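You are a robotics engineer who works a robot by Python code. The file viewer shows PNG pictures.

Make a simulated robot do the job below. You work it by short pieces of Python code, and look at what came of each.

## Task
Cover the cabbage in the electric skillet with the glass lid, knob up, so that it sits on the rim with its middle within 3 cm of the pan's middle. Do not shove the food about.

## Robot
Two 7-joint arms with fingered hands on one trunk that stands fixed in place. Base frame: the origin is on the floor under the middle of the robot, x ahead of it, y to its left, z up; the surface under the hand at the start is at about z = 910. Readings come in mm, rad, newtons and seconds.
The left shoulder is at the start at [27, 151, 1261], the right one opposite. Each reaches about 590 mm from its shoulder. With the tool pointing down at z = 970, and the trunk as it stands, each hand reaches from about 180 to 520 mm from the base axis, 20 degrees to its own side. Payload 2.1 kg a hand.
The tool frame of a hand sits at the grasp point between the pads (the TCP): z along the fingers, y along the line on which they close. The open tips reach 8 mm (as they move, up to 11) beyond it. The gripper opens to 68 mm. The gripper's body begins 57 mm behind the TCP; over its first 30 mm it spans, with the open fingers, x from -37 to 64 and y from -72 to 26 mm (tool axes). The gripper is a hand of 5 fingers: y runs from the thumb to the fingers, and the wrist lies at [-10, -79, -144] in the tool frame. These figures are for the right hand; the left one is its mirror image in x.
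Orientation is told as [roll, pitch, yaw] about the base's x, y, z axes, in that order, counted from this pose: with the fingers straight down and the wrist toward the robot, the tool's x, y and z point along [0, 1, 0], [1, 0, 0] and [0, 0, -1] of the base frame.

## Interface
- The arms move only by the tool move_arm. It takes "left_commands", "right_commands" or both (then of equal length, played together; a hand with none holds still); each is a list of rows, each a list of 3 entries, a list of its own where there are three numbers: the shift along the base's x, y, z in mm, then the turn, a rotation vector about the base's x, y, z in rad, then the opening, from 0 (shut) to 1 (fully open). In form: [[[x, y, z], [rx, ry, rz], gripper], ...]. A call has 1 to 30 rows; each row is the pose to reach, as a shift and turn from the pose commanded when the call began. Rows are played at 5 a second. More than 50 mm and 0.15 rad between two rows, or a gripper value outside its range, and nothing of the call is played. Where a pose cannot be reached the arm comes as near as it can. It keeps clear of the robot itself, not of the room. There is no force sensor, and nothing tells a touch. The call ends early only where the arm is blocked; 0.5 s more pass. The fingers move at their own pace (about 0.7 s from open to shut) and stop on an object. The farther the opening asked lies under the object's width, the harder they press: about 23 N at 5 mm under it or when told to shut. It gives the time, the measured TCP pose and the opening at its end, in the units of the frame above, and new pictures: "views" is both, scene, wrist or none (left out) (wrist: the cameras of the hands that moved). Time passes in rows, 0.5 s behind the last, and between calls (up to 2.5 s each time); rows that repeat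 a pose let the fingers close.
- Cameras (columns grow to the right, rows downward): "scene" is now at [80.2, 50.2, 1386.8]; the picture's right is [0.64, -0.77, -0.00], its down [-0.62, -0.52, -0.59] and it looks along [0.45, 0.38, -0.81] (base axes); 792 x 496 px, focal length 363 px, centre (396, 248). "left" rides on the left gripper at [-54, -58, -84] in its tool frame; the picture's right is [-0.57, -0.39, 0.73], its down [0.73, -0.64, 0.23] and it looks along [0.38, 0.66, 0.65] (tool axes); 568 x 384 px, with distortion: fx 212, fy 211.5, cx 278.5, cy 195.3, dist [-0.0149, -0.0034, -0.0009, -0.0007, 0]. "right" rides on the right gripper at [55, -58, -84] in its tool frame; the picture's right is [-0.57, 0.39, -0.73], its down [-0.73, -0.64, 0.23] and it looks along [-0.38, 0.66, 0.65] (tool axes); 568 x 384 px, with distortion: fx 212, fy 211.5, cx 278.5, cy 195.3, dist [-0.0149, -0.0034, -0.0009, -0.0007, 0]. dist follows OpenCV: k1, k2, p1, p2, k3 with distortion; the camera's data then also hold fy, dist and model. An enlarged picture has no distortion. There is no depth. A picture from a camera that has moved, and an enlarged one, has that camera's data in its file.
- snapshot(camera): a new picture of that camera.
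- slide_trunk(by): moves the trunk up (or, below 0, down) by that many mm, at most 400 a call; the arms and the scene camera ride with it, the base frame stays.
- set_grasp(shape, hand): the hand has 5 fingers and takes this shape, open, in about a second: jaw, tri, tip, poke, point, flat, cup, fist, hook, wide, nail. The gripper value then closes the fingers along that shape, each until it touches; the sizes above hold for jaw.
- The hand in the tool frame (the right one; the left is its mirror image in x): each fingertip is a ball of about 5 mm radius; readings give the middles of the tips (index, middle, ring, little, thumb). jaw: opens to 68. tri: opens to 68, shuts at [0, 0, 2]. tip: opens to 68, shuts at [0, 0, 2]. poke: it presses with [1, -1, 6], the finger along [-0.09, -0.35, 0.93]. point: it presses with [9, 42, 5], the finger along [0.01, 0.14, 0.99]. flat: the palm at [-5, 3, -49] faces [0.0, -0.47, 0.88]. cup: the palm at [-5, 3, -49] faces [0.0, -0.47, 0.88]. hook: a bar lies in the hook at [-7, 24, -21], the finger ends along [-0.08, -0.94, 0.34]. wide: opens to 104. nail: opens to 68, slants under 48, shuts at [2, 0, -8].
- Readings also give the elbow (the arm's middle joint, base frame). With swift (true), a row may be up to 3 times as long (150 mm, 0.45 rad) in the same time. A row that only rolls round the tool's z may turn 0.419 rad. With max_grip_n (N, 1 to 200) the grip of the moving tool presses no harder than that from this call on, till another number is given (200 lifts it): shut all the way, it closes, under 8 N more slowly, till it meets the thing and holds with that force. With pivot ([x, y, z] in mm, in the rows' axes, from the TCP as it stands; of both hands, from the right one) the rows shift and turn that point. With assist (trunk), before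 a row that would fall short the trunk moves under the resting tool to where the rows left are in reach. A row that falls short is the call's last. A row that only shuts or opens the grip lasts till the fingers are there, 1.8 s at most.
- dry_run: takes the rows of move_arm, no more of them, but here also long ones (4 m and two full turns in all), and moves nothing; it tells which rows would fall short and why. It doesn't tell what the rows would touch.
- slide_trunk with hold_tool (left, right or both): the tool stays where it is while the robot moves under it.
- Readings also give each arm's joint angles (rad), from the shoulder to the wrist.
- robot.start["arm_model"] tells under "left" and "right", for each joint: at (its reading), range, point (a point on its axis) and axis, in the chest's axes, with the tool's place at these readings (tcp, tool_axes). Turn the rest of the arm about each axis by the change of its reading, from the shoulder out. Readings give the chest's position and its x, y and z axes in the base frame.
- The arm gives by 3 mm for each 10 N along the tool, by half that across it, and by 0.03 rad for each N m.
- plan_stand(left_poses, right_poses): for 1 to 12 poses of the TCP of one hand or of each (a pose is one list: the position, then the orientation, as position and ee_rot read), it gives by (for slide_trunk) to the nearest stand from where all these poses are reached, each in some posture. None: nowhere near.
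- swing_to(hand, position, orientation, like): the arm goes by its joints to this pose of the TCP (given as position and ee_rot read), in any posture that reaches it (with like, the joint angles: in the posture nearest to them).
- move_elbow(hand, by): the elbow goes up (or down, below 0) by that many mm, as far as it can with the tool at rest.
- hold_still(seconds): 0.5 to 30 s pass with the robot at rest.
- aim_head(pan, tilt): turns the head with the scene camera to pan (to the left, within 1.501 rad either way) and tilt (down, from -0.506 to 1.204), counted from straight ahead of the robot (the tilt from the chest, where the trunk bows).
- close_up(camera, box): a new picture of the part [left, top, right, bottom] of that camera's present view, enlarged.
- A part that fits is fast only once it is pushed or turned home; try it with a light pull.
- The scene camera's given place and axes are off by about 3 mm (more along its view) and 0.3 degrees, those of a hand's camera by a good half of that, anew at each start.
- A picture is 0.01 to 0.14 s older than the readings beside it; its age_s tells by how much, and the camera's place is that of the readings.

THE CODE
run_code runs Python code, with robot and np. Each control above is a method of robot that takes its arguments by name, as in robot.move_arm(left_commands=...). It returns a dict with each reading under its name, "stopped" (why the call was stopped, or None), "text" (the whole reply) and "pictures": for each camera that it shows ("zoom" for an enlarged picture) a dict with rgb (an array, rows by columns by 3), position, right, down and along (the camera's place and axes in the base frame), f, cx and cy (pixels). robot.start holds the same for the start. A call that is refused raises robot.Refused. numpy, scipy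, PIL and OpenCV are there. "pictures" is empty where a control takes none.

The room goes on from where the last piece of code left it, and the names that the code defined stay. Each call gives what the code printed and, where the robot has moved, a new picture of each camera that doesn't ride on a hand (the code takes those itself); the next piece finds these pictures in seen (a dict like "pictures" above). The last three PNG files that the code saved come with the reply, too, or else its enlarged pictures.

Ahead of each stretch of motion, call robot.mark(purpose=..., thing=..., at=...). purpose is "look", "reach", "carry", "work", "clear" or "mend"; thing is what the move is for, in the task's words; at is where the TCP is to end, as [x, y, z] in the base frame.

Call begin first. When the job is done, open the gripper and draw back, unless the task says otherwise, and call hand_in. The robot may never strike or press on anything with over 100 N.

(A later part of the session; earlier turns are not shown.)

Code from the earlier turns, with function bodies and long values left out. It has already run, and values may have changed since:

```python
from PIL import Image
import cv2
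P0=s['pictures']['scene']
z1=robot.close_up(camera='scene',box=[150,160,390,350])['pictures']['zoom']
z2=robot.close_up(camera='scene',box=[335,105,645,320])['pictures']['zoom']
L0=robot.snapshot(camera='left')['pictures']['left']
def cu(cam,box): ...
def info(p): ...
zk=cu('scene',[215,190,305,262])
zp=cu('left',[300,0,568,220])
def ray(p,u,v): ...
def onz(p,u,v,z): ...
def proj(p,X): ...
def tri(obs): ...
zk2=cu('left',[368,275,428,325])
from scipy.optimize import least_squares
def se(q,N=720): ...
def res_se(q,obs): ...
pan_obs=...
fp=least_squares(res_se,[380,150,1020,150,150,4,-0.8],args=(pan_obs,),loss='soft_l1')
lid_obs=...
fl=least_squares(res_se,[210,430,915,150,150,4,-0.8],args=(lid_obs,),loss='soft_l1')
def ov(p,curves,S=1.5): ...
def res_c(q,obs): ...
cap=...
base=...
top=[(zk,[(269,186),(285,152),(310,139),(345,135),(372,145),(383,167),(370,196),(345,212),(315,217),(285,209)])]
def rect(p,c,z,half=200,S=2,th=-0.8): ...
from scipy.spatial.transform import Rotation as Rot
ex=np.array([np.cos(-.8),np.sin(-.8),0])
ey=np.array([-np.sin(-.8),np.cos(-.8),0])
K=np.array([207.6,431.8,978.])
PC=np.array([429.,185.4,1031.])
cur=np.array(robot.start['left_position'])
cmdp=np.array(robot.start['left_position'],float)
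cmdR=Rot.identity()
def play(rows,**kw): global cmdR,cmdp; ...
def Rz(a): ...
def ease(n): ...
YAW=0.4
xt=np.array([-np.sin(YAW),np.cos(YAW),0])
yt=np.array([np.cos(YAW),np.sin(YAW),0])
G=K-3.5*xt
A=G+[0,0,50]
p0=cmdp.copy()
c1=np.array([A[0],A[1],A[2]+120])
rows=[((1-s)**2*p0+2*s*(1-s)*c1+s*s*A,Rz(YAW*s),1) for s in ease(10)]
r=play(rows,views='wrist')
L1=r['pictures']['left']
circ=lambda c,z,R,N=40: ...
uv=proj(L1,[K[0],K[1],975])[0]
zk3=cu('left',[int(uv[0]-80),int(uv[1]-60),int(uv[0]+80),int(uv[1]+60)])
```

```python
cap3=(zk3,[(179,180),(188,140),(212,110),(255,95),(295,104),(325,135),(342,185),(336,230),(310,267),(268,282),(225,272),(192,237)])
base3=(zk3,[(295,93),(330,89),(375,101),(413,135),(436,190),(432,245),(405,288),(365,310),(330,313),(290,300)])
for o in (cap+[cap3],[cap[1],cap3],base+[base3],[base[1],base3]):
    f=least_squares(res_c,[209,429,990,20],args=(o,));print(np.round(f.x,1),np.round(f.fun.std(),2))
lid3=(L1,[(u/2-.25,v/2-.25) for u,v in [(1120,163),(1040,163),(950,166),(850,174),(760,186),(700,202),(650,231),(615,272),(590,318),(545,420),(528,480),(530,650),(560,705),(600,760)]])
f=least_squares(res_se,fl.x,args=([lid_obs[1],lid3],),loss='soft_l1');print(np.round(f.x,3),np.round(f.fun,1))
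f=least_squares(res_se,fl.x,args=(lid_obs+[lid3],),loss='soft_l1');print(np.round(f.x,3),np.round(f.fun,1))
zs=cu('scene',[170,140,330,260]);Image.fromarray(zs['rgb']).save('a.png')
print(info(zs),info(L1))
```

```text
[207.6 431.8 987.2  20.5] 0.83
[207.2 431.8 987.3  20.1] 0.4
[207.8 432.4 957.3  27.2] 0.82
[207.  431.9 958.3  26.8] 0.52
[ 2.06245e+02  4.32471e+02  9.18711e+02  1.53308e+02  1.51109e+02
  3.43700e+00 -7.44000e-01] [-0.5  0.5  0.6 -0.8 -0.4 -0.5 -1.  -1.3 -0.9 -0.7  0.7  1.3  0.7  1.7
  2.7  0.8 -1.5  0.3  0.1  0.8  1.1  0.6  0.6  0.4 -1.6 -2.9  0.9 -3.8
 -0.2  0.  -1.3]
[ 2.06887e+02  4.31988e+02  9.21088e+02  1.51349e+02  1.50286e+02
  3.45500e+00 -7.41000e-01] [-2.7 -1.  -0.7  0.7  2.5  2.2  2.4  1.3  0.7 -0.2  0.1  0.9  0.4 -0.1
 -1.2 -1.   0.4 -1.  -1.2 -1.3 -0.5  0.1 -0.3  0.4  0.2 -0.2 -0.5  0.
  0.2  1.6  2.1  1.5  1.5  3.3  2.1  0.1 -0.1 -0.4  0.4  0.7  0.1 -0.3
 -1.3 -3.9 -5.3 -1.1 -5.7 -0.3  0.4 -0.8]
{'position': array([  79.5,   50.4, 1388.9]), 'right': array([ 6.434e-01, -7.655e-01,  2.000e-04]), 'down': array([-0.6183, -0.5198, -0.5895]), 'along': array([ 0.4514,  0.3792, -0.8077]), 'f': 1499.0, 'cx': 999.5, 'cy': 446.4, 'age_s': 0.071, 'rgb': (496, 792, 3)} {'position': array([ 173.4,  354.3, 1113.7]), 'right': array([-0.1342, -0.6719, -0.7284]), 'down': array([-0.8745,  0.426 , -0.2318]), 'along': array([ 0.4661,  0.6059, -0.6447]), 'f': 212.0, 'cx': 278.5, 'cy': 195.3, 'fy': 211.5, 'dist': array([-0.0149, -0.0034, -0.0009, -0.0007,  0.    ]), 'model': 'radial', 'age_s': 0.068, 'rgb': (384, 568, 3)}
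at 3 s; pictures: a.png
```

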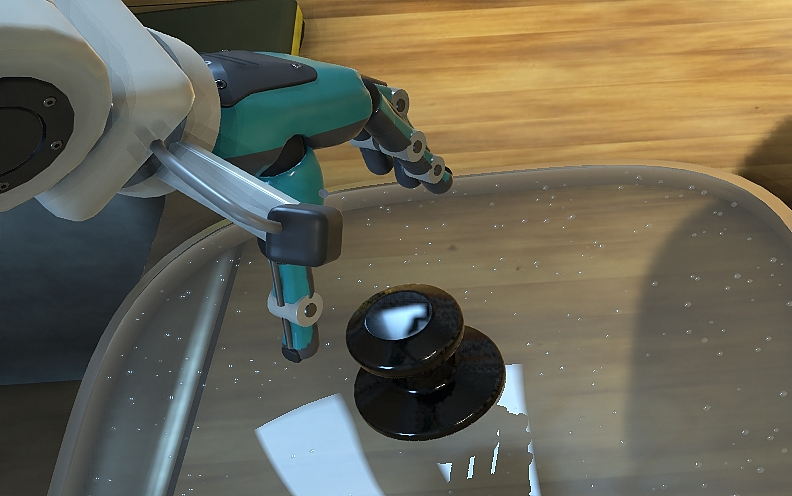

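```python
K=np.array([207.3,431.8,978.]);G=K-3.5*xt
print(zk3['position']-L1['position'])
cmdp=np.array(r['left_position'],float)+(zk3['position']-L1['position'])  # re-anchor to the measured pose
p0=cmdp.copy()
rows=[(p0+(G-p0)*s,Rz(YAW),1) for s in ease(4)]
r=play(rows)
err=np.array(r['left_position'])-G;print('err',err)
if np.linalg.norm(err)<3.5 and not r['stopped']:
    r=play([(G,Rz(YAW),0)],views='wrist')
L2=robot.snapshot(camera='left')['pictures']['left']
Image.fromarray(ov(L2,[circ(K,987.5,20.3),circ(K,957,27)],2)).save('a.png')
zs=cu('scene',[195,170,315,260]);Image.fromarray(zs['rgb']).save('b.png')
```

```text
[0. 0. 0.]
clock: 4.4
left_position: [208.8, 429.1, 978.7]
left_ee_rot: [0.0, -0.004, 0.398]
left_opening: 67.5
left_shape: jaw
left_fingertips: [[-4.3, 38.0, 1.7], [7.5, 38.4, 3.5], [17.4, 39.0, 0.1], [27.9, 36.7, -12.9], [0.0, -39.3, 0.8]]
left_joint angles: [1.513, 1.887, -2.176, 1.761, 0.819, -0.318, 0.857]
left_elbow: [-24.6, 364.3, 1253.2]
right_position: [297.7, 38.8, 1262.7]
right_ee_rot: [-0.005, 0.001, -0.001]
right_opening: 67.9
right_shape: jaw
right_fingertips: [[3.7, 37.7, 2.3], [-7.9, 39.3, 3.8], [-18.4, 38.7, 0.1], [-28.3, 37.2, -11.6], [-0.1, -39.1, 0.6]]
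right_joint angles: [2.185, 0.227, -1.497, 1.834, -1.616, 1.644, -1.538]
right_elbow: [207.5, -179.5, 1385.9]
left joints allow a turn about the tool's z of: [0.0, -3.316]
trunk travel left (down, up): [-500.0, 404.0]
chest position: [10.0, 2.9, 1264.3]
chest axes: [[0.9994, -0.0001, -0.0347], [0.0, 1.0, -0.0023], [0.0347, 0.0023, 0.9994]]
head pan, tilt: [0.7, 0.937]
err [0.1370358  0.52371348 0.7       ]
clock: 6.5
left_position: [209.0, 429.3, 978.3]
left_ee_rot: [0.0, -0.002, 0.398]
left_opening: 27.8
left_shape: jaw
left_fingertips: [[-3.6, 19.5, 4.0], [7.5, 19.8, 3.5], [17.6, 17.1, 0.2], [28.9, 7.2, -7.9], [-0.2, -19.2, 1.6]]
left_joint angles: [1.511, 1.885, -2.176, 1.759, 0.82, -0.316, 0.853]
left_elbow: [-24.6, 364.3, 1253.2]
right_position: [298.1, 38.9, 1262.7]
right_ee_rot: [-0.005, 0.001, -0.001]
right_opening: 67.9
right_shape: jaw
right_fingertips: [[3.7, 37.7, 2.3], [-7.9, 39.3, 3.8], [-18.4, 38.7, 0.1], [-28.3, 37.2, -11.6], [-0.1, -39.1, 0.6]]
right_joint angles: [2.185, 0.229, -1.497, 1.836, -1.614, 1.644, -1.538]
right_elbow: [207.5, -179.5, 1385.9]
left joints allow a turn about the tool's z of: [0.0, -3.316]
trunk travel left (down, up): [-500.0, 404.0]
chest position: [11.4, 1.8, 1263.5]
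chest axes: [[0.9994, -0.0001, -0.0351], [0.0, 1.0, -0.0024], [0.0351, 0.0024, 0.9994]]
head pan, tilt: [0.698, 0.937]
at 6 s; pictures: scene, a.png, b.png
```

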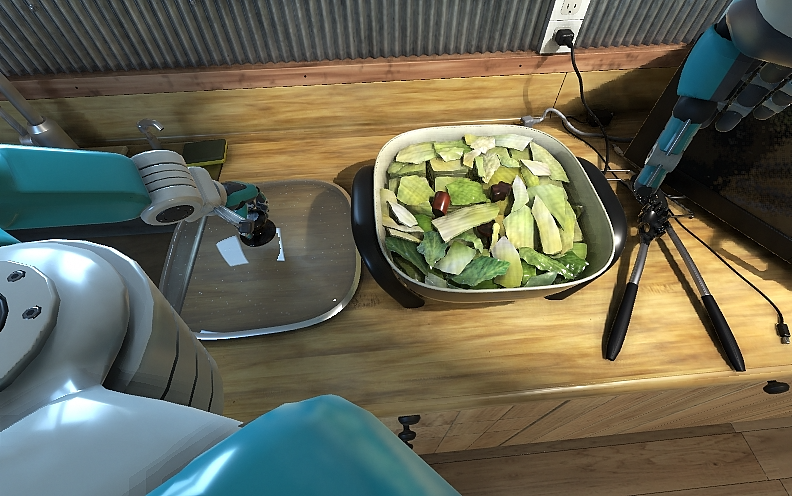

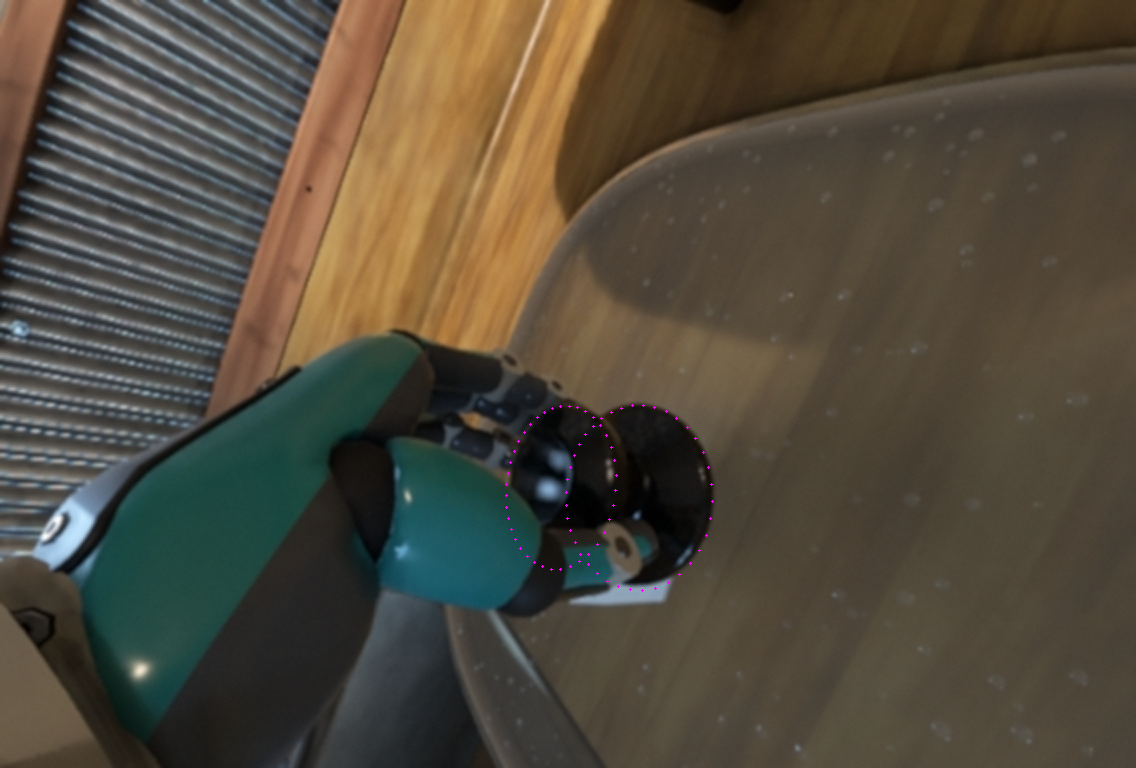

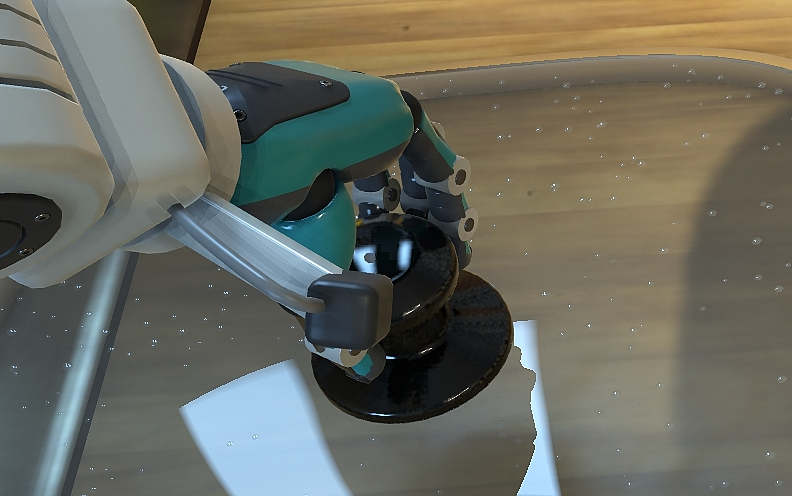

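```python
robot.mark(purpose='carry',thing='glass lid',at=[430.,182.,1090.])
def bez(P,s):
    P=[np.array(p,float) for p in P]
    while len(P)>1: P=[(1-s)*a+s*b for a,b in zip(P[:-1],P[1:])]
    return P[0]
T=G-25*ex+[0,0,165]
ctl=[G,G+[0,0,35],G-34*ex+[0,0,35],G-25*ex+[0,0,100],T]
rows=[(bez(ctl,s),Rz(YAW),0) for s in ease(10)]
print([(round(float((p-G)@ex)),round(float(p[2]-G[2]))) for p,_,_ in rows])
r=play(rows,views='both')
L3=r['pictures']['left'];S3=r['pictures']['scene']
d=np.array(r['left_position'])-np.array([209.0,429.3,978.3])
lq=np.array([206.9,431.8,922,150.7,150.4,3.45,-0.741])
q=lq.copy();q[:3]+=d
Image.fromarray(ov(L3,[circ(K+d,987.5+d[2],20.3),circ(K+d,957+d[2],27),se(q,120)],2)).save('a.png')
Image.fromarray(ov(S3,[circ(K+d,957+d[2],27),se(q,120)],2)).save('b.png')
```

```text
[(0, 4), (-2, 13), (-7, 24), (-14, 38), (-21, 57), (-25, 82), (-26, 111), (-25, 138), (-25, 158), (-25, 165)]
clock: 9.1
left_position: [192.0, 447.8, 1144.8]
left_ee_rot: [-0.003, 0.001, 0.399]
left_opening: 19.4
left_shape: jaw
left_fingertips: [[-3.6, 13.4, 1.3], [6.4, 14.8, 2.2], [19.1, 13.2, -0.2], [28.0, 14.4, -8.4], [-1.0, -11.0, 0.0]]
left_joint angles: [1.297, 2.197, -1.349, 1.902, 1.635, -0.845, 0.155]
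left_elbow: [-71.1, 341.2, 1301.9]
right_position: [298.0, 39.3, 1262.6]
right_ee_rot: [-0.005, 0.001, -0.001]
right_opening: 67.9
right_shape: jaw
right_fingertips: [[3.7, 37.7, 2.3], [-7.9, 39.3, 3.8], [-18.4, 38.7, 0.1], [-28.3, 37.2, -11.6], [-0.1, -39.1, 0.6]]
right_joint angles: [2.18, 0.234, -1.503, 1.847, -1.621, 1.639, -1.532]
right_elbow: [207.8, -178.4, 1385.5]
left joints allow a turn about the tool's z of: [1.745, -1.92]
trunk travel left (down, up): [-500.0, 404.0]
chest position: [10.8, 5.5, 1267.5]
chest axes: [[0.9994, -0.0001, -0.0343], [0.0, 1.0, -0.0035], [0.0343, 0.0035, 0.9994]]
head pan, tilt: [0.7, 0.937]
at 9 s; pictures: scene, a.png, b.png
```

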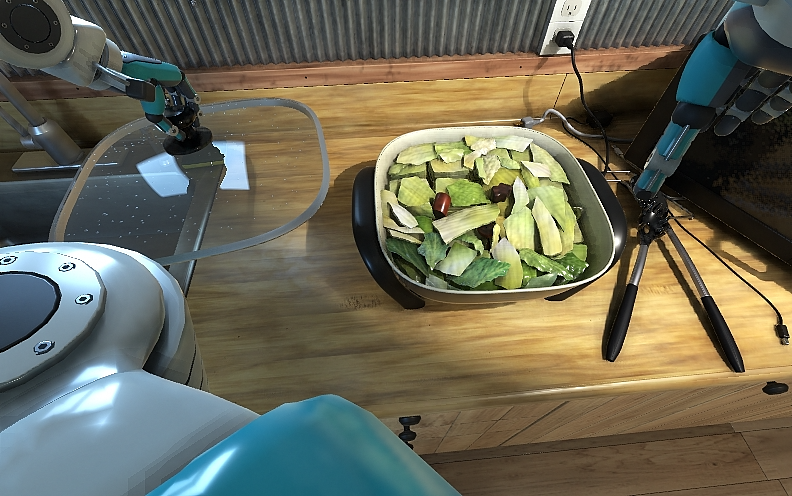

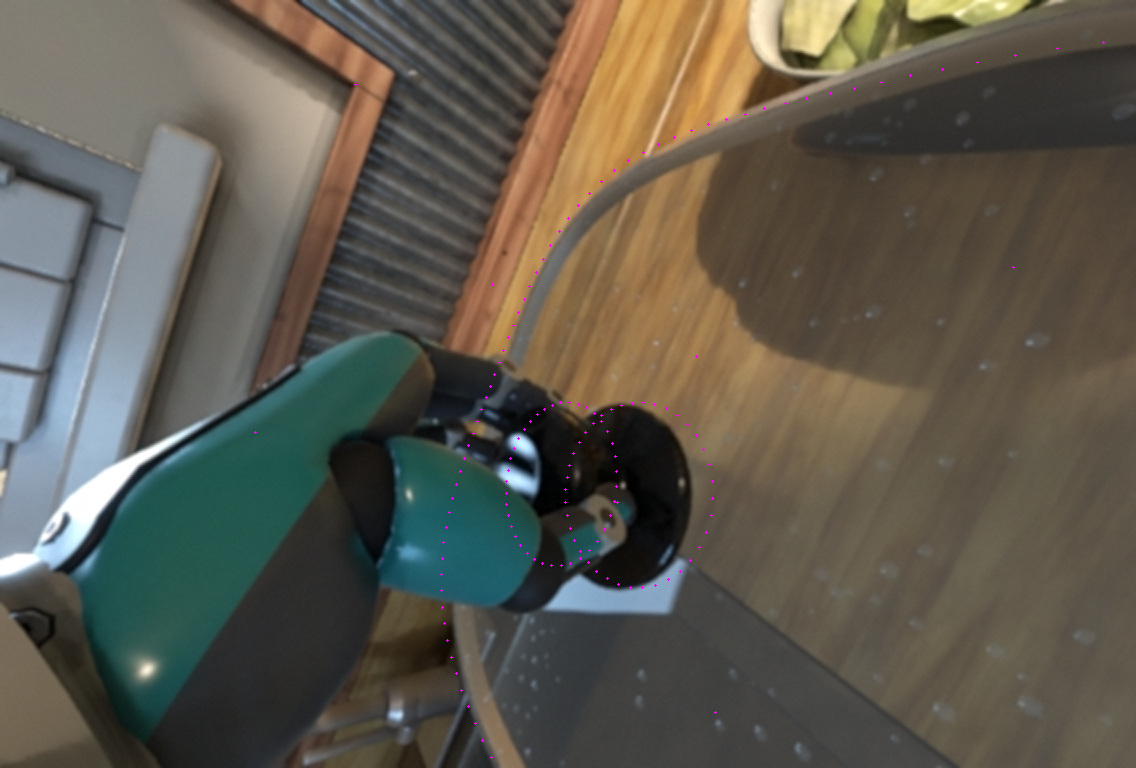

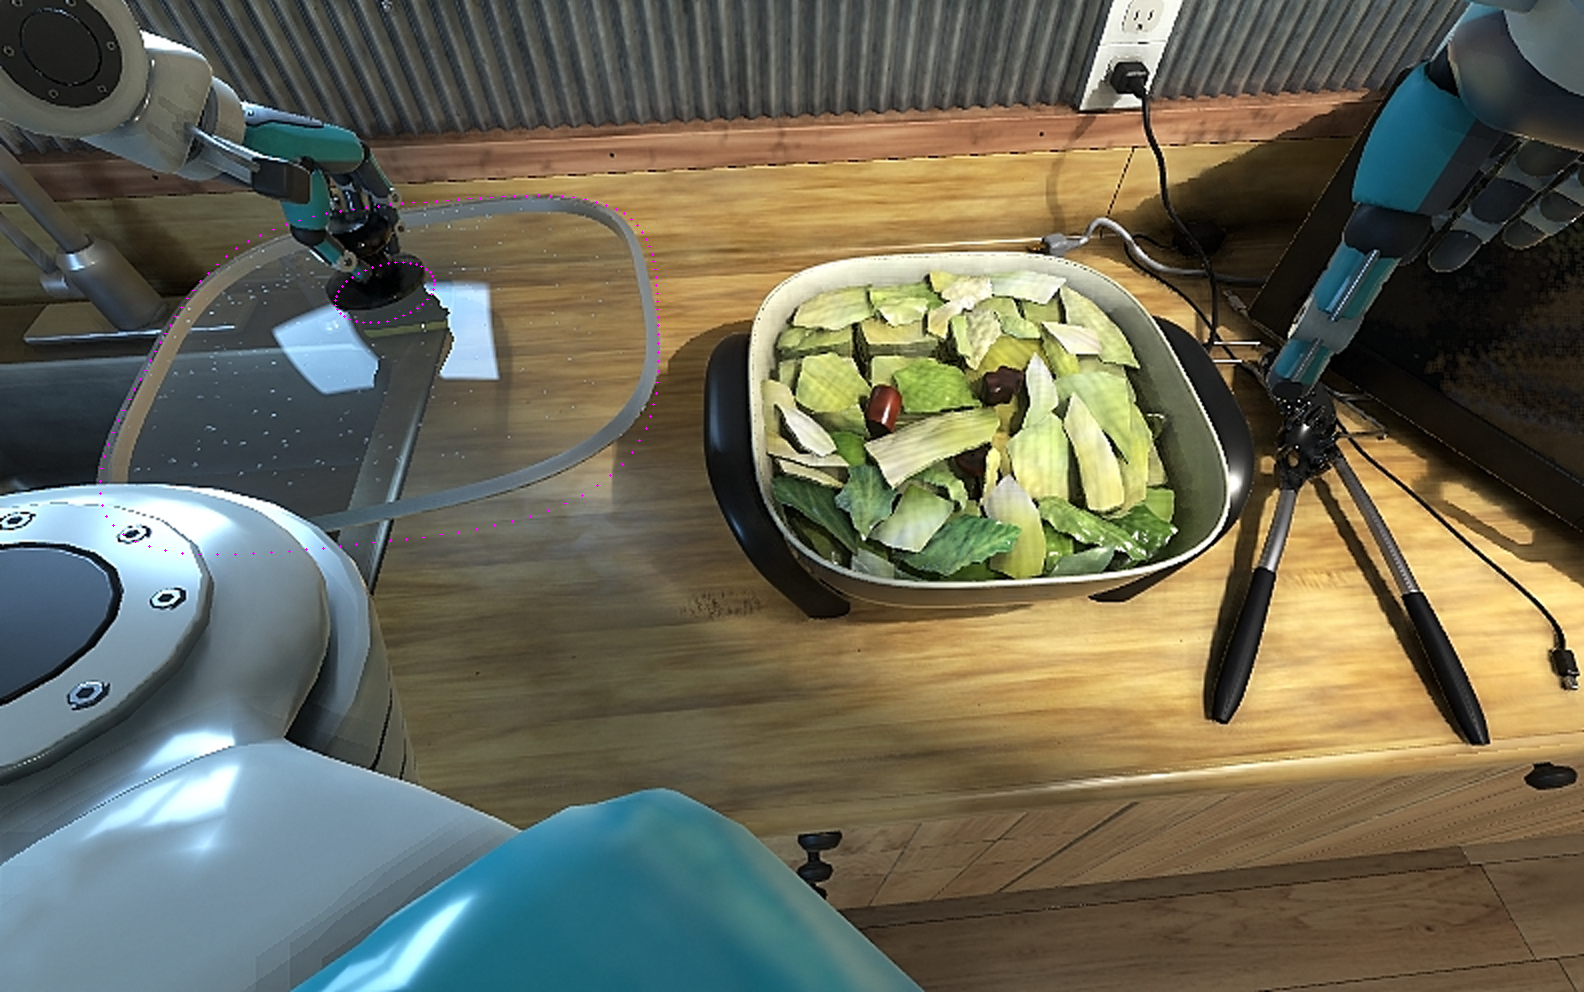

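```python
za=cu('scene',[40,80,340,280]);zb=cu('scene',[130,70,240,165])
Image.fromarray(za['rgb']).save('a.png');Image.fromarray(zb['rgb']).save('b.png')
L3b=robot.snapshot(camera='left')['pictures']['left']
Image.fromarray(ov(L3b,[],2)).save('c.png')
```

```text
at 9 s; pictures: a.png, b.png, c.png
```

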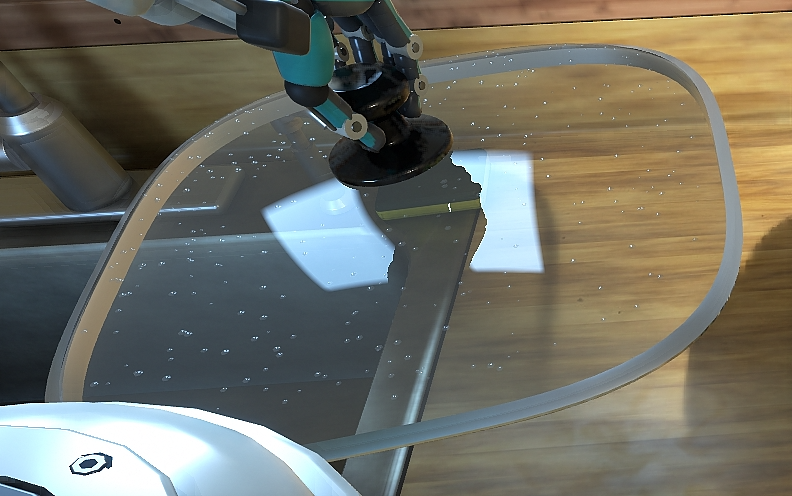

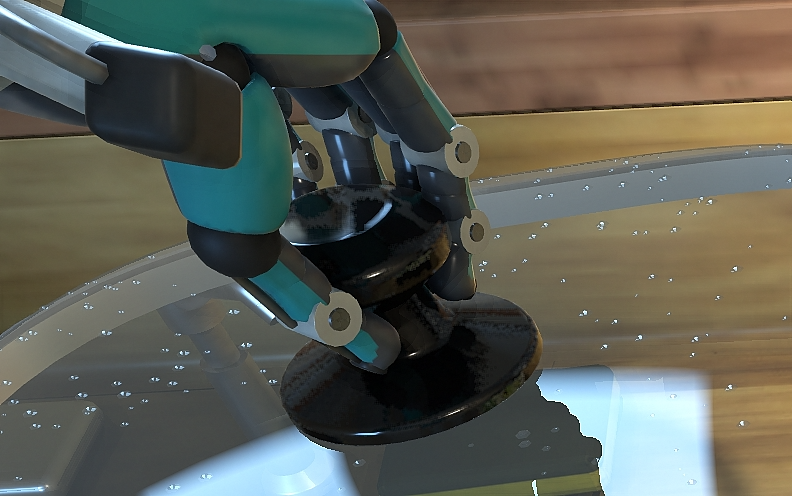

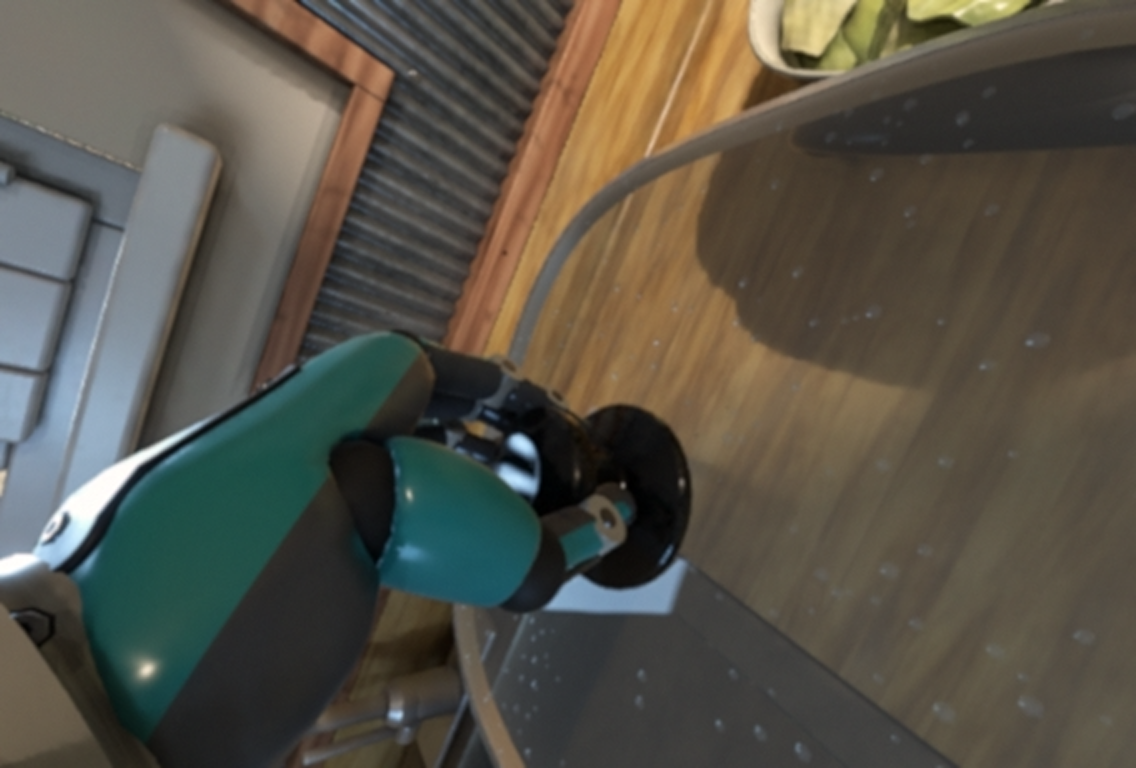

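```python
def lid_res(w,edge,flange,capo=()):
    c=w[:3];R=Rot.from_rotvec([w[3],w[4],0])*Rz(w[5]);M=R.as_matrix();n=M[:,2];out=[]
    def loc(p,u,v,h):
        d=ray(p,u,v);t=((c+h*n-p['position'])@n)/(d@n);return M.T@(p['position']+t*d-c),abs(d@n)
    for p,pts in edge:
        for u,v in pts:
            (x,y,_),k2=loc(p,u,v,0);k=(abs(x/150.6)**3.45+abs(y/150.6)**3.45)**(1/3.45);out.append(np.hypot(x,y)*(1-1/k)*k2**.5)
    for h,rr,ob in ((35.5,27.2,flange),(65.3,20.5,capo)):
        for p,pts in ob:
            for u,v in pts:
                (x,y,_),k2=loc(p,u,v,h);out.append((np.hypot(x,y)-rr)*k2**.5)
    return np.array(out)
def lid_curves(w):
    R=Rot.from_rotvec([w[3],w[4],0])*Rz(w[5])
    return [R.apply(C)+w[:3] for C in (se([0,0,0,150.6,150.6,3.45,0],120),circ([0,0],35.5,27.2),circ([0,0],65.3,20.5))]
h2=lambda L:[(u/2-.25,v/2-.25) for u,v in L]
edge=[(za,[(46,395),(52,360),(75,305),(110,243),(150,178),(190,138),(240,108),(280,92),(440,58),(500,48),(570,43),(630,46),(675,56),(703,80),(722,115),(736,180),(742,240),(736,280),(715,320),(680,353),(620,386),(550,413),(450,436),(350,457)]),
(L3b,h2([(509,355),(523,305),(545,260),(580,210),(620,175),(670,148),(740,117),(820,80),(900,50),(1000,18),(454,615),(459,670),(475,720),(495,760)]))]
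flange=[(zb,[(281,390),(292,360),(490,294),(525,307),(542,335),(538,368),(505,402),(450,428),(390,443),(335,446),(297,428)]),
(L3b,h2([(600,408),(630,404),(665,422),(686,460),(692,500),(682,545),(655,578),(620,588),(590,580)]))]
f=least_squares(lid_res,[q[0],q[1],q[2],0,0,-.741],args=(edge,flange),loss='soft_l1');w3=f.x
print(np.round(w3,3),np.round(f.fun,1))
for i in (0,1):
    g=least_squares(lid_res,w3,args=([edge[i]],[flange[i]]),loss='soft_l1');print(np.round(g.x,3))
print('tilt deg',np.degrees(np.hypot(w3[3],w3[4])),'rel TCP',w3[:3]-r['left_position'],'tilt about tool x,y',np.r_[w3[3:5],0]@xt,np.r_[w3[3:5],0]@yt)
Image.fromarray(ov(za,lid_curves(w3),1.5)).save('a.png');Image.fromarray(ov(L3b,lid_curves(w3),2)).save('b.png')
```

```text
[ 1.893660e+02  4.517700e+02  1.092476e+03 -6.600000e-02  2.400000e-02
 -6.340000e-01] [-0.4  0.4  0.6 -0.4 -0.3  0.2  1.1  2.   3.8  4.9  2.5 -0.2  0.4 -0.6
  0.2  0.1 -0.3 -0.4 -0.6 -0.9 -1.1  0.3  0.1  0.6 -2.5 -0.  -1.6 -1.7
 -1.5 -2.  -1.4  0.7  0.7  0.3 -2.1 -0.4 -1.1 -2.7  0.6  2.   2.   1.1
 -0.1  0.2  0.3 -0.3 -0.2  0.6 -0.   0.1  0.   0.6  0.9  1.2  1.1  0.3
 -0.7 -0.7]
[ 1.896260e+02  4.526960e+02  1.092514e+03 -6.200000e-02  1.700000e-02
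 -6.370000e-01]
[ 1.896390e+02  4.511460e+02  1.091337e+03 -6.700000e-02  2.500000e-02
 -6.080000e-01]
tilt deg 4.038729107125166 rel TCP [ -2.63389019   3.96993209 -52.3235571 ] tilt about tool x,y 0.04797177796394873 -0.05164711637663173
at 9 s; pictures: a.png, b.png
```

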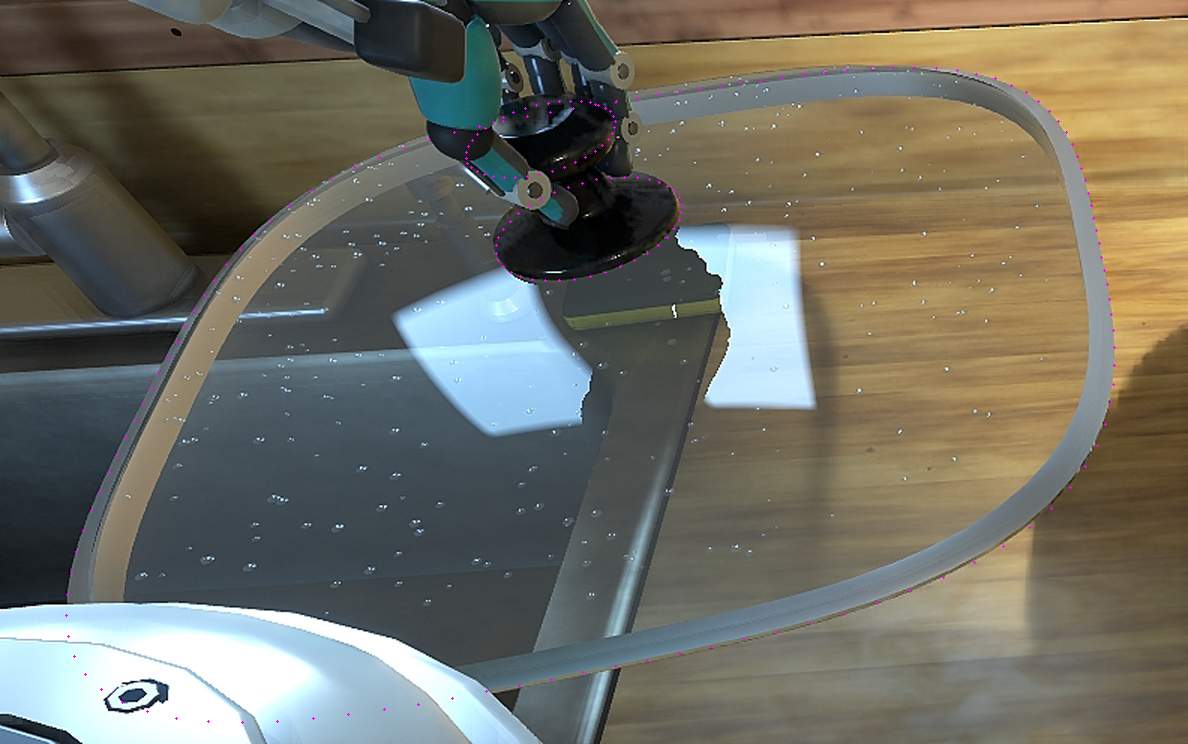

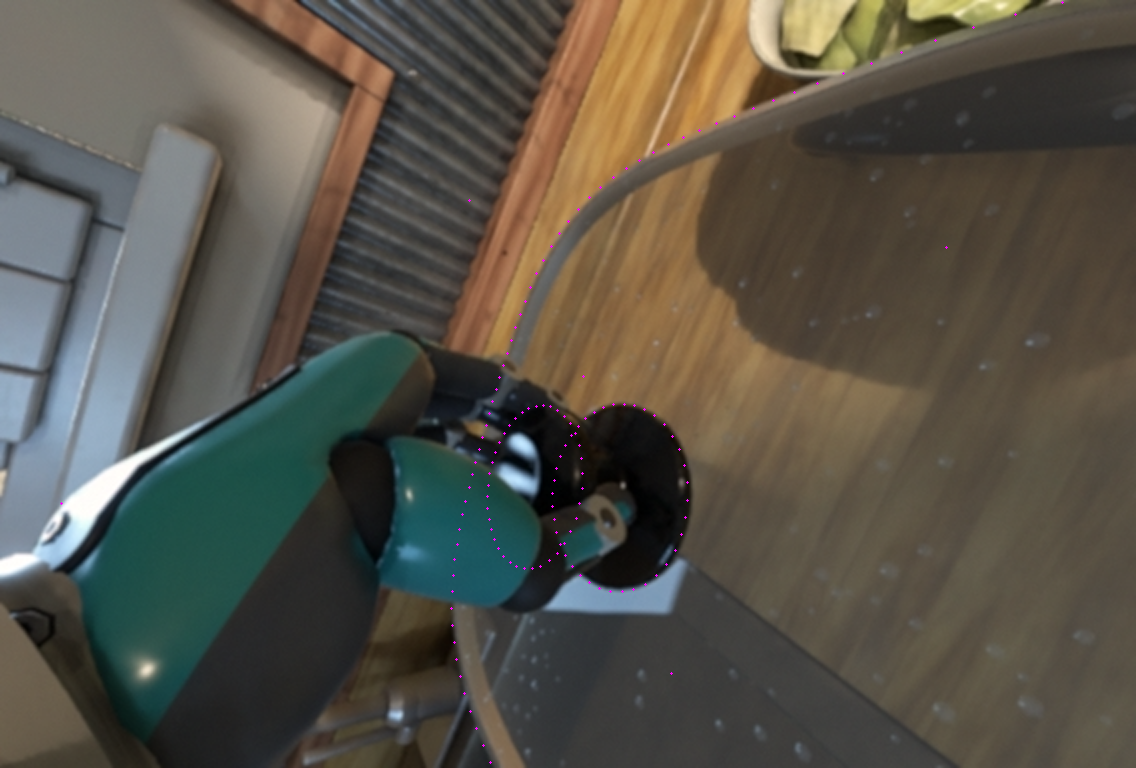

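```python
PANYAW=-0.808
def plan_to(w,rd,target_c,yaw=PANYAW):
    Rl=Rot.from_rotvec([w[3],w[4],0])*Rz(w[5]);dR=Rz(yaw)*Rl.inv()
    tcp=np.array(rd['left_position']);return np.array(target_c)+dR.apply(tcp-w[:3]),dR
cmdp=np.array(r['left_position'],float)
Hc=np.array([429.,185.3,1062.])
H,dR=plan_to(w3,r,Hc);print(H,dR.as_rotvec())
p0=cmdp.copy();R0_=cmdR
ctl=[p0,p0+(H-p0)*[.4,.4,0],np.r_[H[:2],p0[2]+3],H]
rv=dR.as_rotvec()
rows=[(bez(ctl,s),Rot.from_rotvec(rv*min(1,s*1.15))*R0_,0) for s in ease(16)]
print(np.round(np.linalg.norm(np.diff([p0]+[x[0] for x in rows],axis=0),axis=1)),[round(x[0][2]) for x in rows])
dr=robot.dry_run(left_commands=[[list(map(float,p-cmdp)),list(map(float,(R*cmdR.inv()).as_rotvec())),0] for p,R,g in rows]);print(dr['text'])
if 'every row is in reach' in dr['text']:
    robot.mark(purpose='carry',thing='glass lid',at=[float(H[0]),float(H[1]),1087.])
    r=play(rows,views='both')
    L4=r['pictures']['left'];S4=r['pictures']['scene']
    w4=np.r_[Hc+np.array(r['left_position'])-H,0,0,PANYAW]
    panc=se([429,185.3,1031.4,152.6,152.6,3.24,PANYAW],120)
    zc=cu('scene',[335,70,655,320]);R4=robot.snapshot(camera='right')['pictures']['right']
    Image.fromarray(ov(zc,[],1.8)).save('a.png');Image.fromarray(ov(L4,lid_curves(w4),2)).save('b.png');Image.fromarray(ov(R4,lid_curves(w4),2)).save('c.png')
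```

```text
[ 429.07180063  177.74667445 1113.9941774 ] [ 0.06399079 -0.02977305 -0.17384675]
[ 5. 14. 23. 30. 36. 41. 43. 42. 38. 32. 25. 17. 11.  6.  3.  1.] [1145, 1145, 1145, 1145, 1145, 1144, 1144, 1142, 1140, 1136, 1132, 1127, 1122, 1118, 1115, 1114]
every row is in reach
left fingertips at the last pose, as now bent (base frame): [[443.0, 177.0, 1111.0], [442.0, 187.0, 1111.0], [439.0, 199.0, 1114.0], [436.0, 207.0, 1122.0], [419.0, 174.0, 1111.0]]
clock: 13.4
left_position: [429.7, 177.5, 1113.1]
left_ee_rot: [0.054, -0.05, 0.221]
left_opening: 19.3
left_shape: jaw
left_fingertips: [[-4.3, 10.0, 0.9], [7.3, 14.0, 0.5], [19.2, 13.3, -0.5], [29.2, 12.7, -7.8], [-0.4, -8.7, 0.3]]
left_joint angles: [1.265, 0.805, -1.15, 1.73, 0.733, -1.463, 1.026]
left_elbow: [189.8, 292.1, 1219.5]
right_position: [298.3, 39.0, 1262.6]
right_ee_rot: [-0.005, 0.001, -0.001]
right_opening: 67.9
right_shape: jaw
right_fingertips: [[3.7, 37.7, 2.3], [-7.9, 39.3, 3.8], [-18.4, 38.7, 0.1], [-28.3, 37.2, -11.6], [-0.1, -39.1, 0.6]]
right_joint angles: [2.187, 0.225, -1.497, 1.85, -1.616, 1.646, -1.52]
right_elbow: [208.0, -177.3, 1383.7]
left joints allow a turn about the tool's z of: [1.745, -1.745]
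trunk travel left (down, up): [-505.0, 399.0]
chest position: [13.7, 1.4, 1265.6]
chest axes: [[0.9993, -0.0001, -0.0369], [0.0, 1.0, -0.0017], [0.0369, 0.0017, 0.9993]]
head pan, tilt: [0.698, 0.937]
at 13 s; pictures: scene, a.png, b.png, c.png
```

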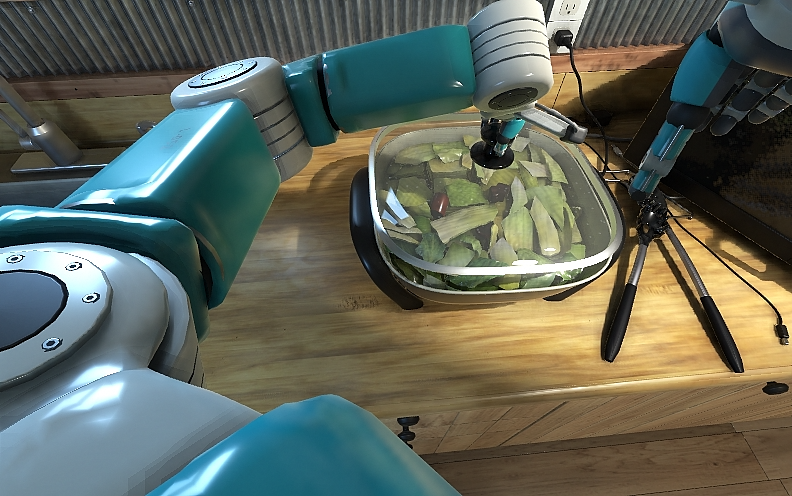

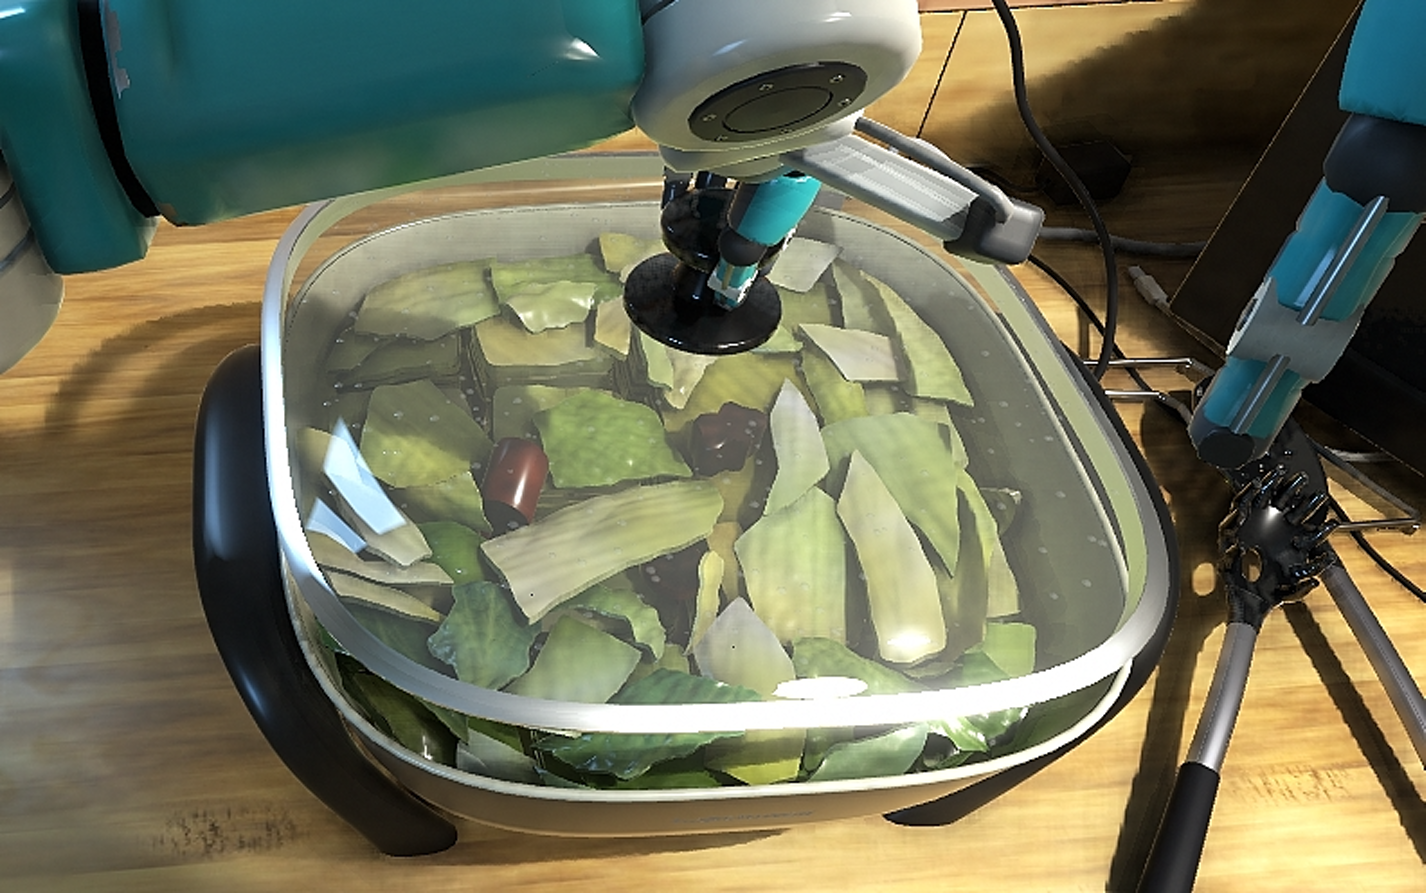

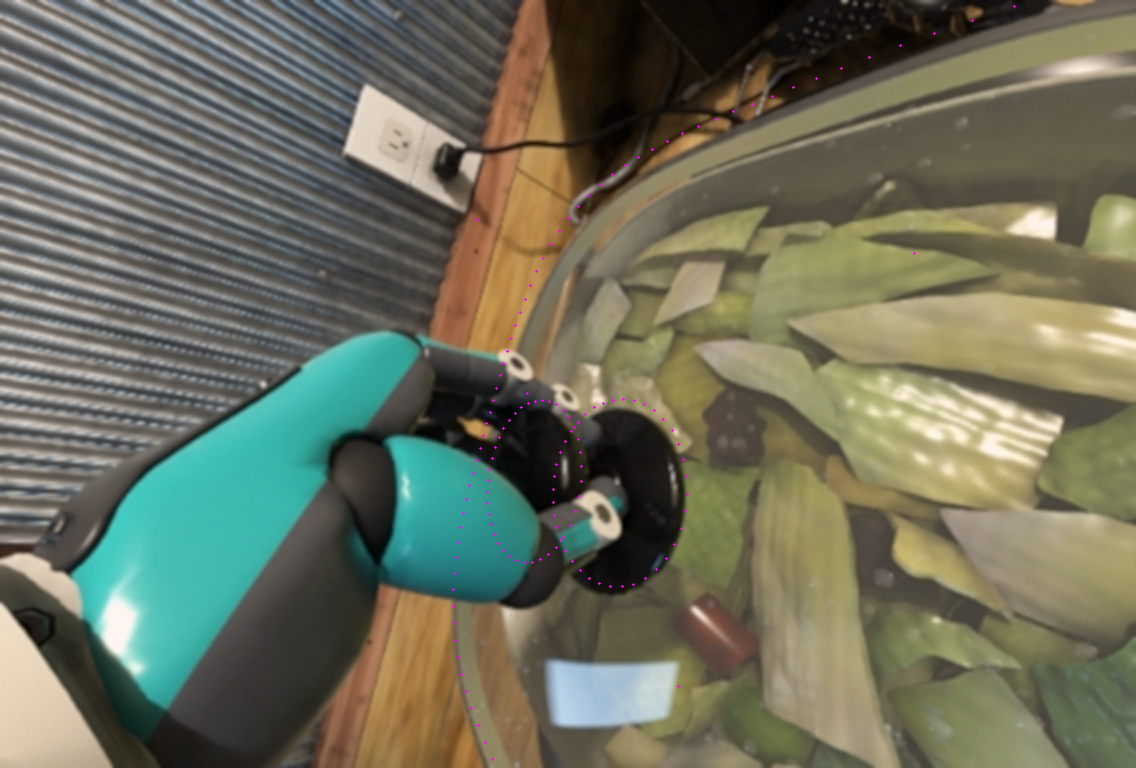

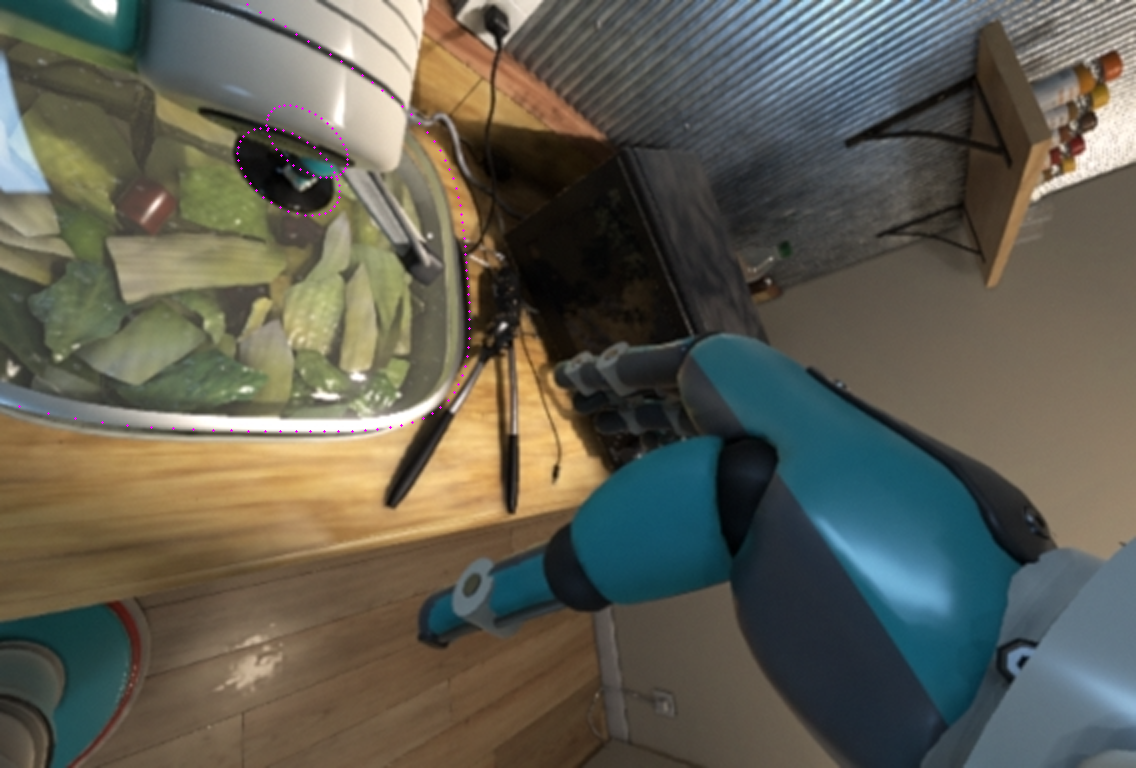

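```python
hs=lambda L,S:[((u+.5)/S-.5,(v+.5)/S-.5) for u,v in L]
edge=[(zc,hs([(305,207),(275,250),(261,310),(261,380),(266,460),(276,530),(298,595),(340,648),(400,688),(470,714),(560,729),(680,732),(800,728),(900,722),(1000,709),(1080,688),(1135,655),(1163,610),(1168,560),(1150,490),(1110,410),(1060,330),(1020,278),(560,156),(620,154)],1.8)),
(L4,h2([(522,345),(540,295),(570,240),(610,200),(660,167),(740,126),(820,88),(920,55),(1020,25),(454,615),(457,670),(470,720),(488,760)])),
(R4,h2([(425,150),(445,190),(458,240),(465,300),(461,355),(445,397),(410,420),(350,432),(250,433),(150,428),(60,417),(10,405)]))]
flange=[(zc,hs([(624,297),(632,270),(660,253),(781,312),(770,338),(740,352),(705,354),(665,345),(635,322)],1.8)),
(L4,h2([(600,411),(625,409),(660,428),(680,465),(685,505),(675,550),(648,584),(615,594),(585,586)])),
(R4,h2([(234,153),(240,135),(243,178),(270,203),(305,214),(327,208),(335,190)]))]
f=least_squares(lid_res,w4,args=(edge,flange),loss='soft_l1');w5=f.x
np.set_printoptions(suppress=True)
print(np.round(w5,3),np.round(f.fun,1))
for i in (0,1,2):
    g=least_squares(lid_res,w5,args=([edge[i]],[flange[i]]),loss='soft_l1');print(np.round(g.x,3))
pan2=[(zc,hs([(290,600),(305,650),(335,705),(380,752),(440,780),(520,795),(620,799),(750,798),(870,790),(970,773),(1050,748),(1105,712),(1130,675),(292,305),(330,258),(400,225),(480,207),(580,202)],1.8))]
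g=least_squares(lambda w:res_se(np.array([w[0],w[1],1031.4,152.8,152.8,3.2,w[2]]),pan2),[429,185,-.8],loss='soft_l1');print('pan',np.round(g.x,3),np.round(g.fun,1))
Image.fromarray(ov(zc,lid_curves(w5)[:2]+[panc],1.8)).save('a.png');Image.fromarray(ov(L4,lid_curves(w5)+[panc],2)).save('b.png')
```

```text
[ 426.107  186.995 1062.358   -0.01     0.054   -0.8  ] [ 2.1  0.8  0.7  0.7  0.3  0.2  0.5 -0.1 -0.6 -0.5 -0.2  0.   0.2 -0.
 -0.8 -1.1 -1.2 -1.   0.   1.9  3.5  4.   3.4  2.7  3.2 -1.4 -0.1  0.5
 -1.3 -1.6 -0.   1.5 -0.7 -2.  -0.2 -0.1 -1.5 -3.8 -3.3 -2.4  0.6  1.3
 -2.7 -1.8 -1.   1.1  1.7  0.7  0.3 -0.2 -0.7  1.5  3.8  0.1 -0.8 -1.4
 -1.5 -0.9 -1.3 -0.1 -0.4  0.5  1.5  2.1  2.2  1.2 -0.2 -0.7 -0.6 -1.5
  1.1  2.2  1.7  0.8  0. ]
[ 425.821  187.196 1064.715   -0.012    0.043   -0.802]
[ 425.961  186.423 1060.954   -0.004    0.047   -0.805]
[ 426.974  186.432 1058.693   -0.006    0.054   -0.802]
pan [428.869 184.93   -0.804] [-1.1 -0.3  1.2  3.1  2.4  0.4 -1.   0.3  0.4 -0.6 -0.2  0.8  1.4 -0.4
  0.4  0.4  2.7  1.3]
at 13 s; pictures: a.png, b.png
```

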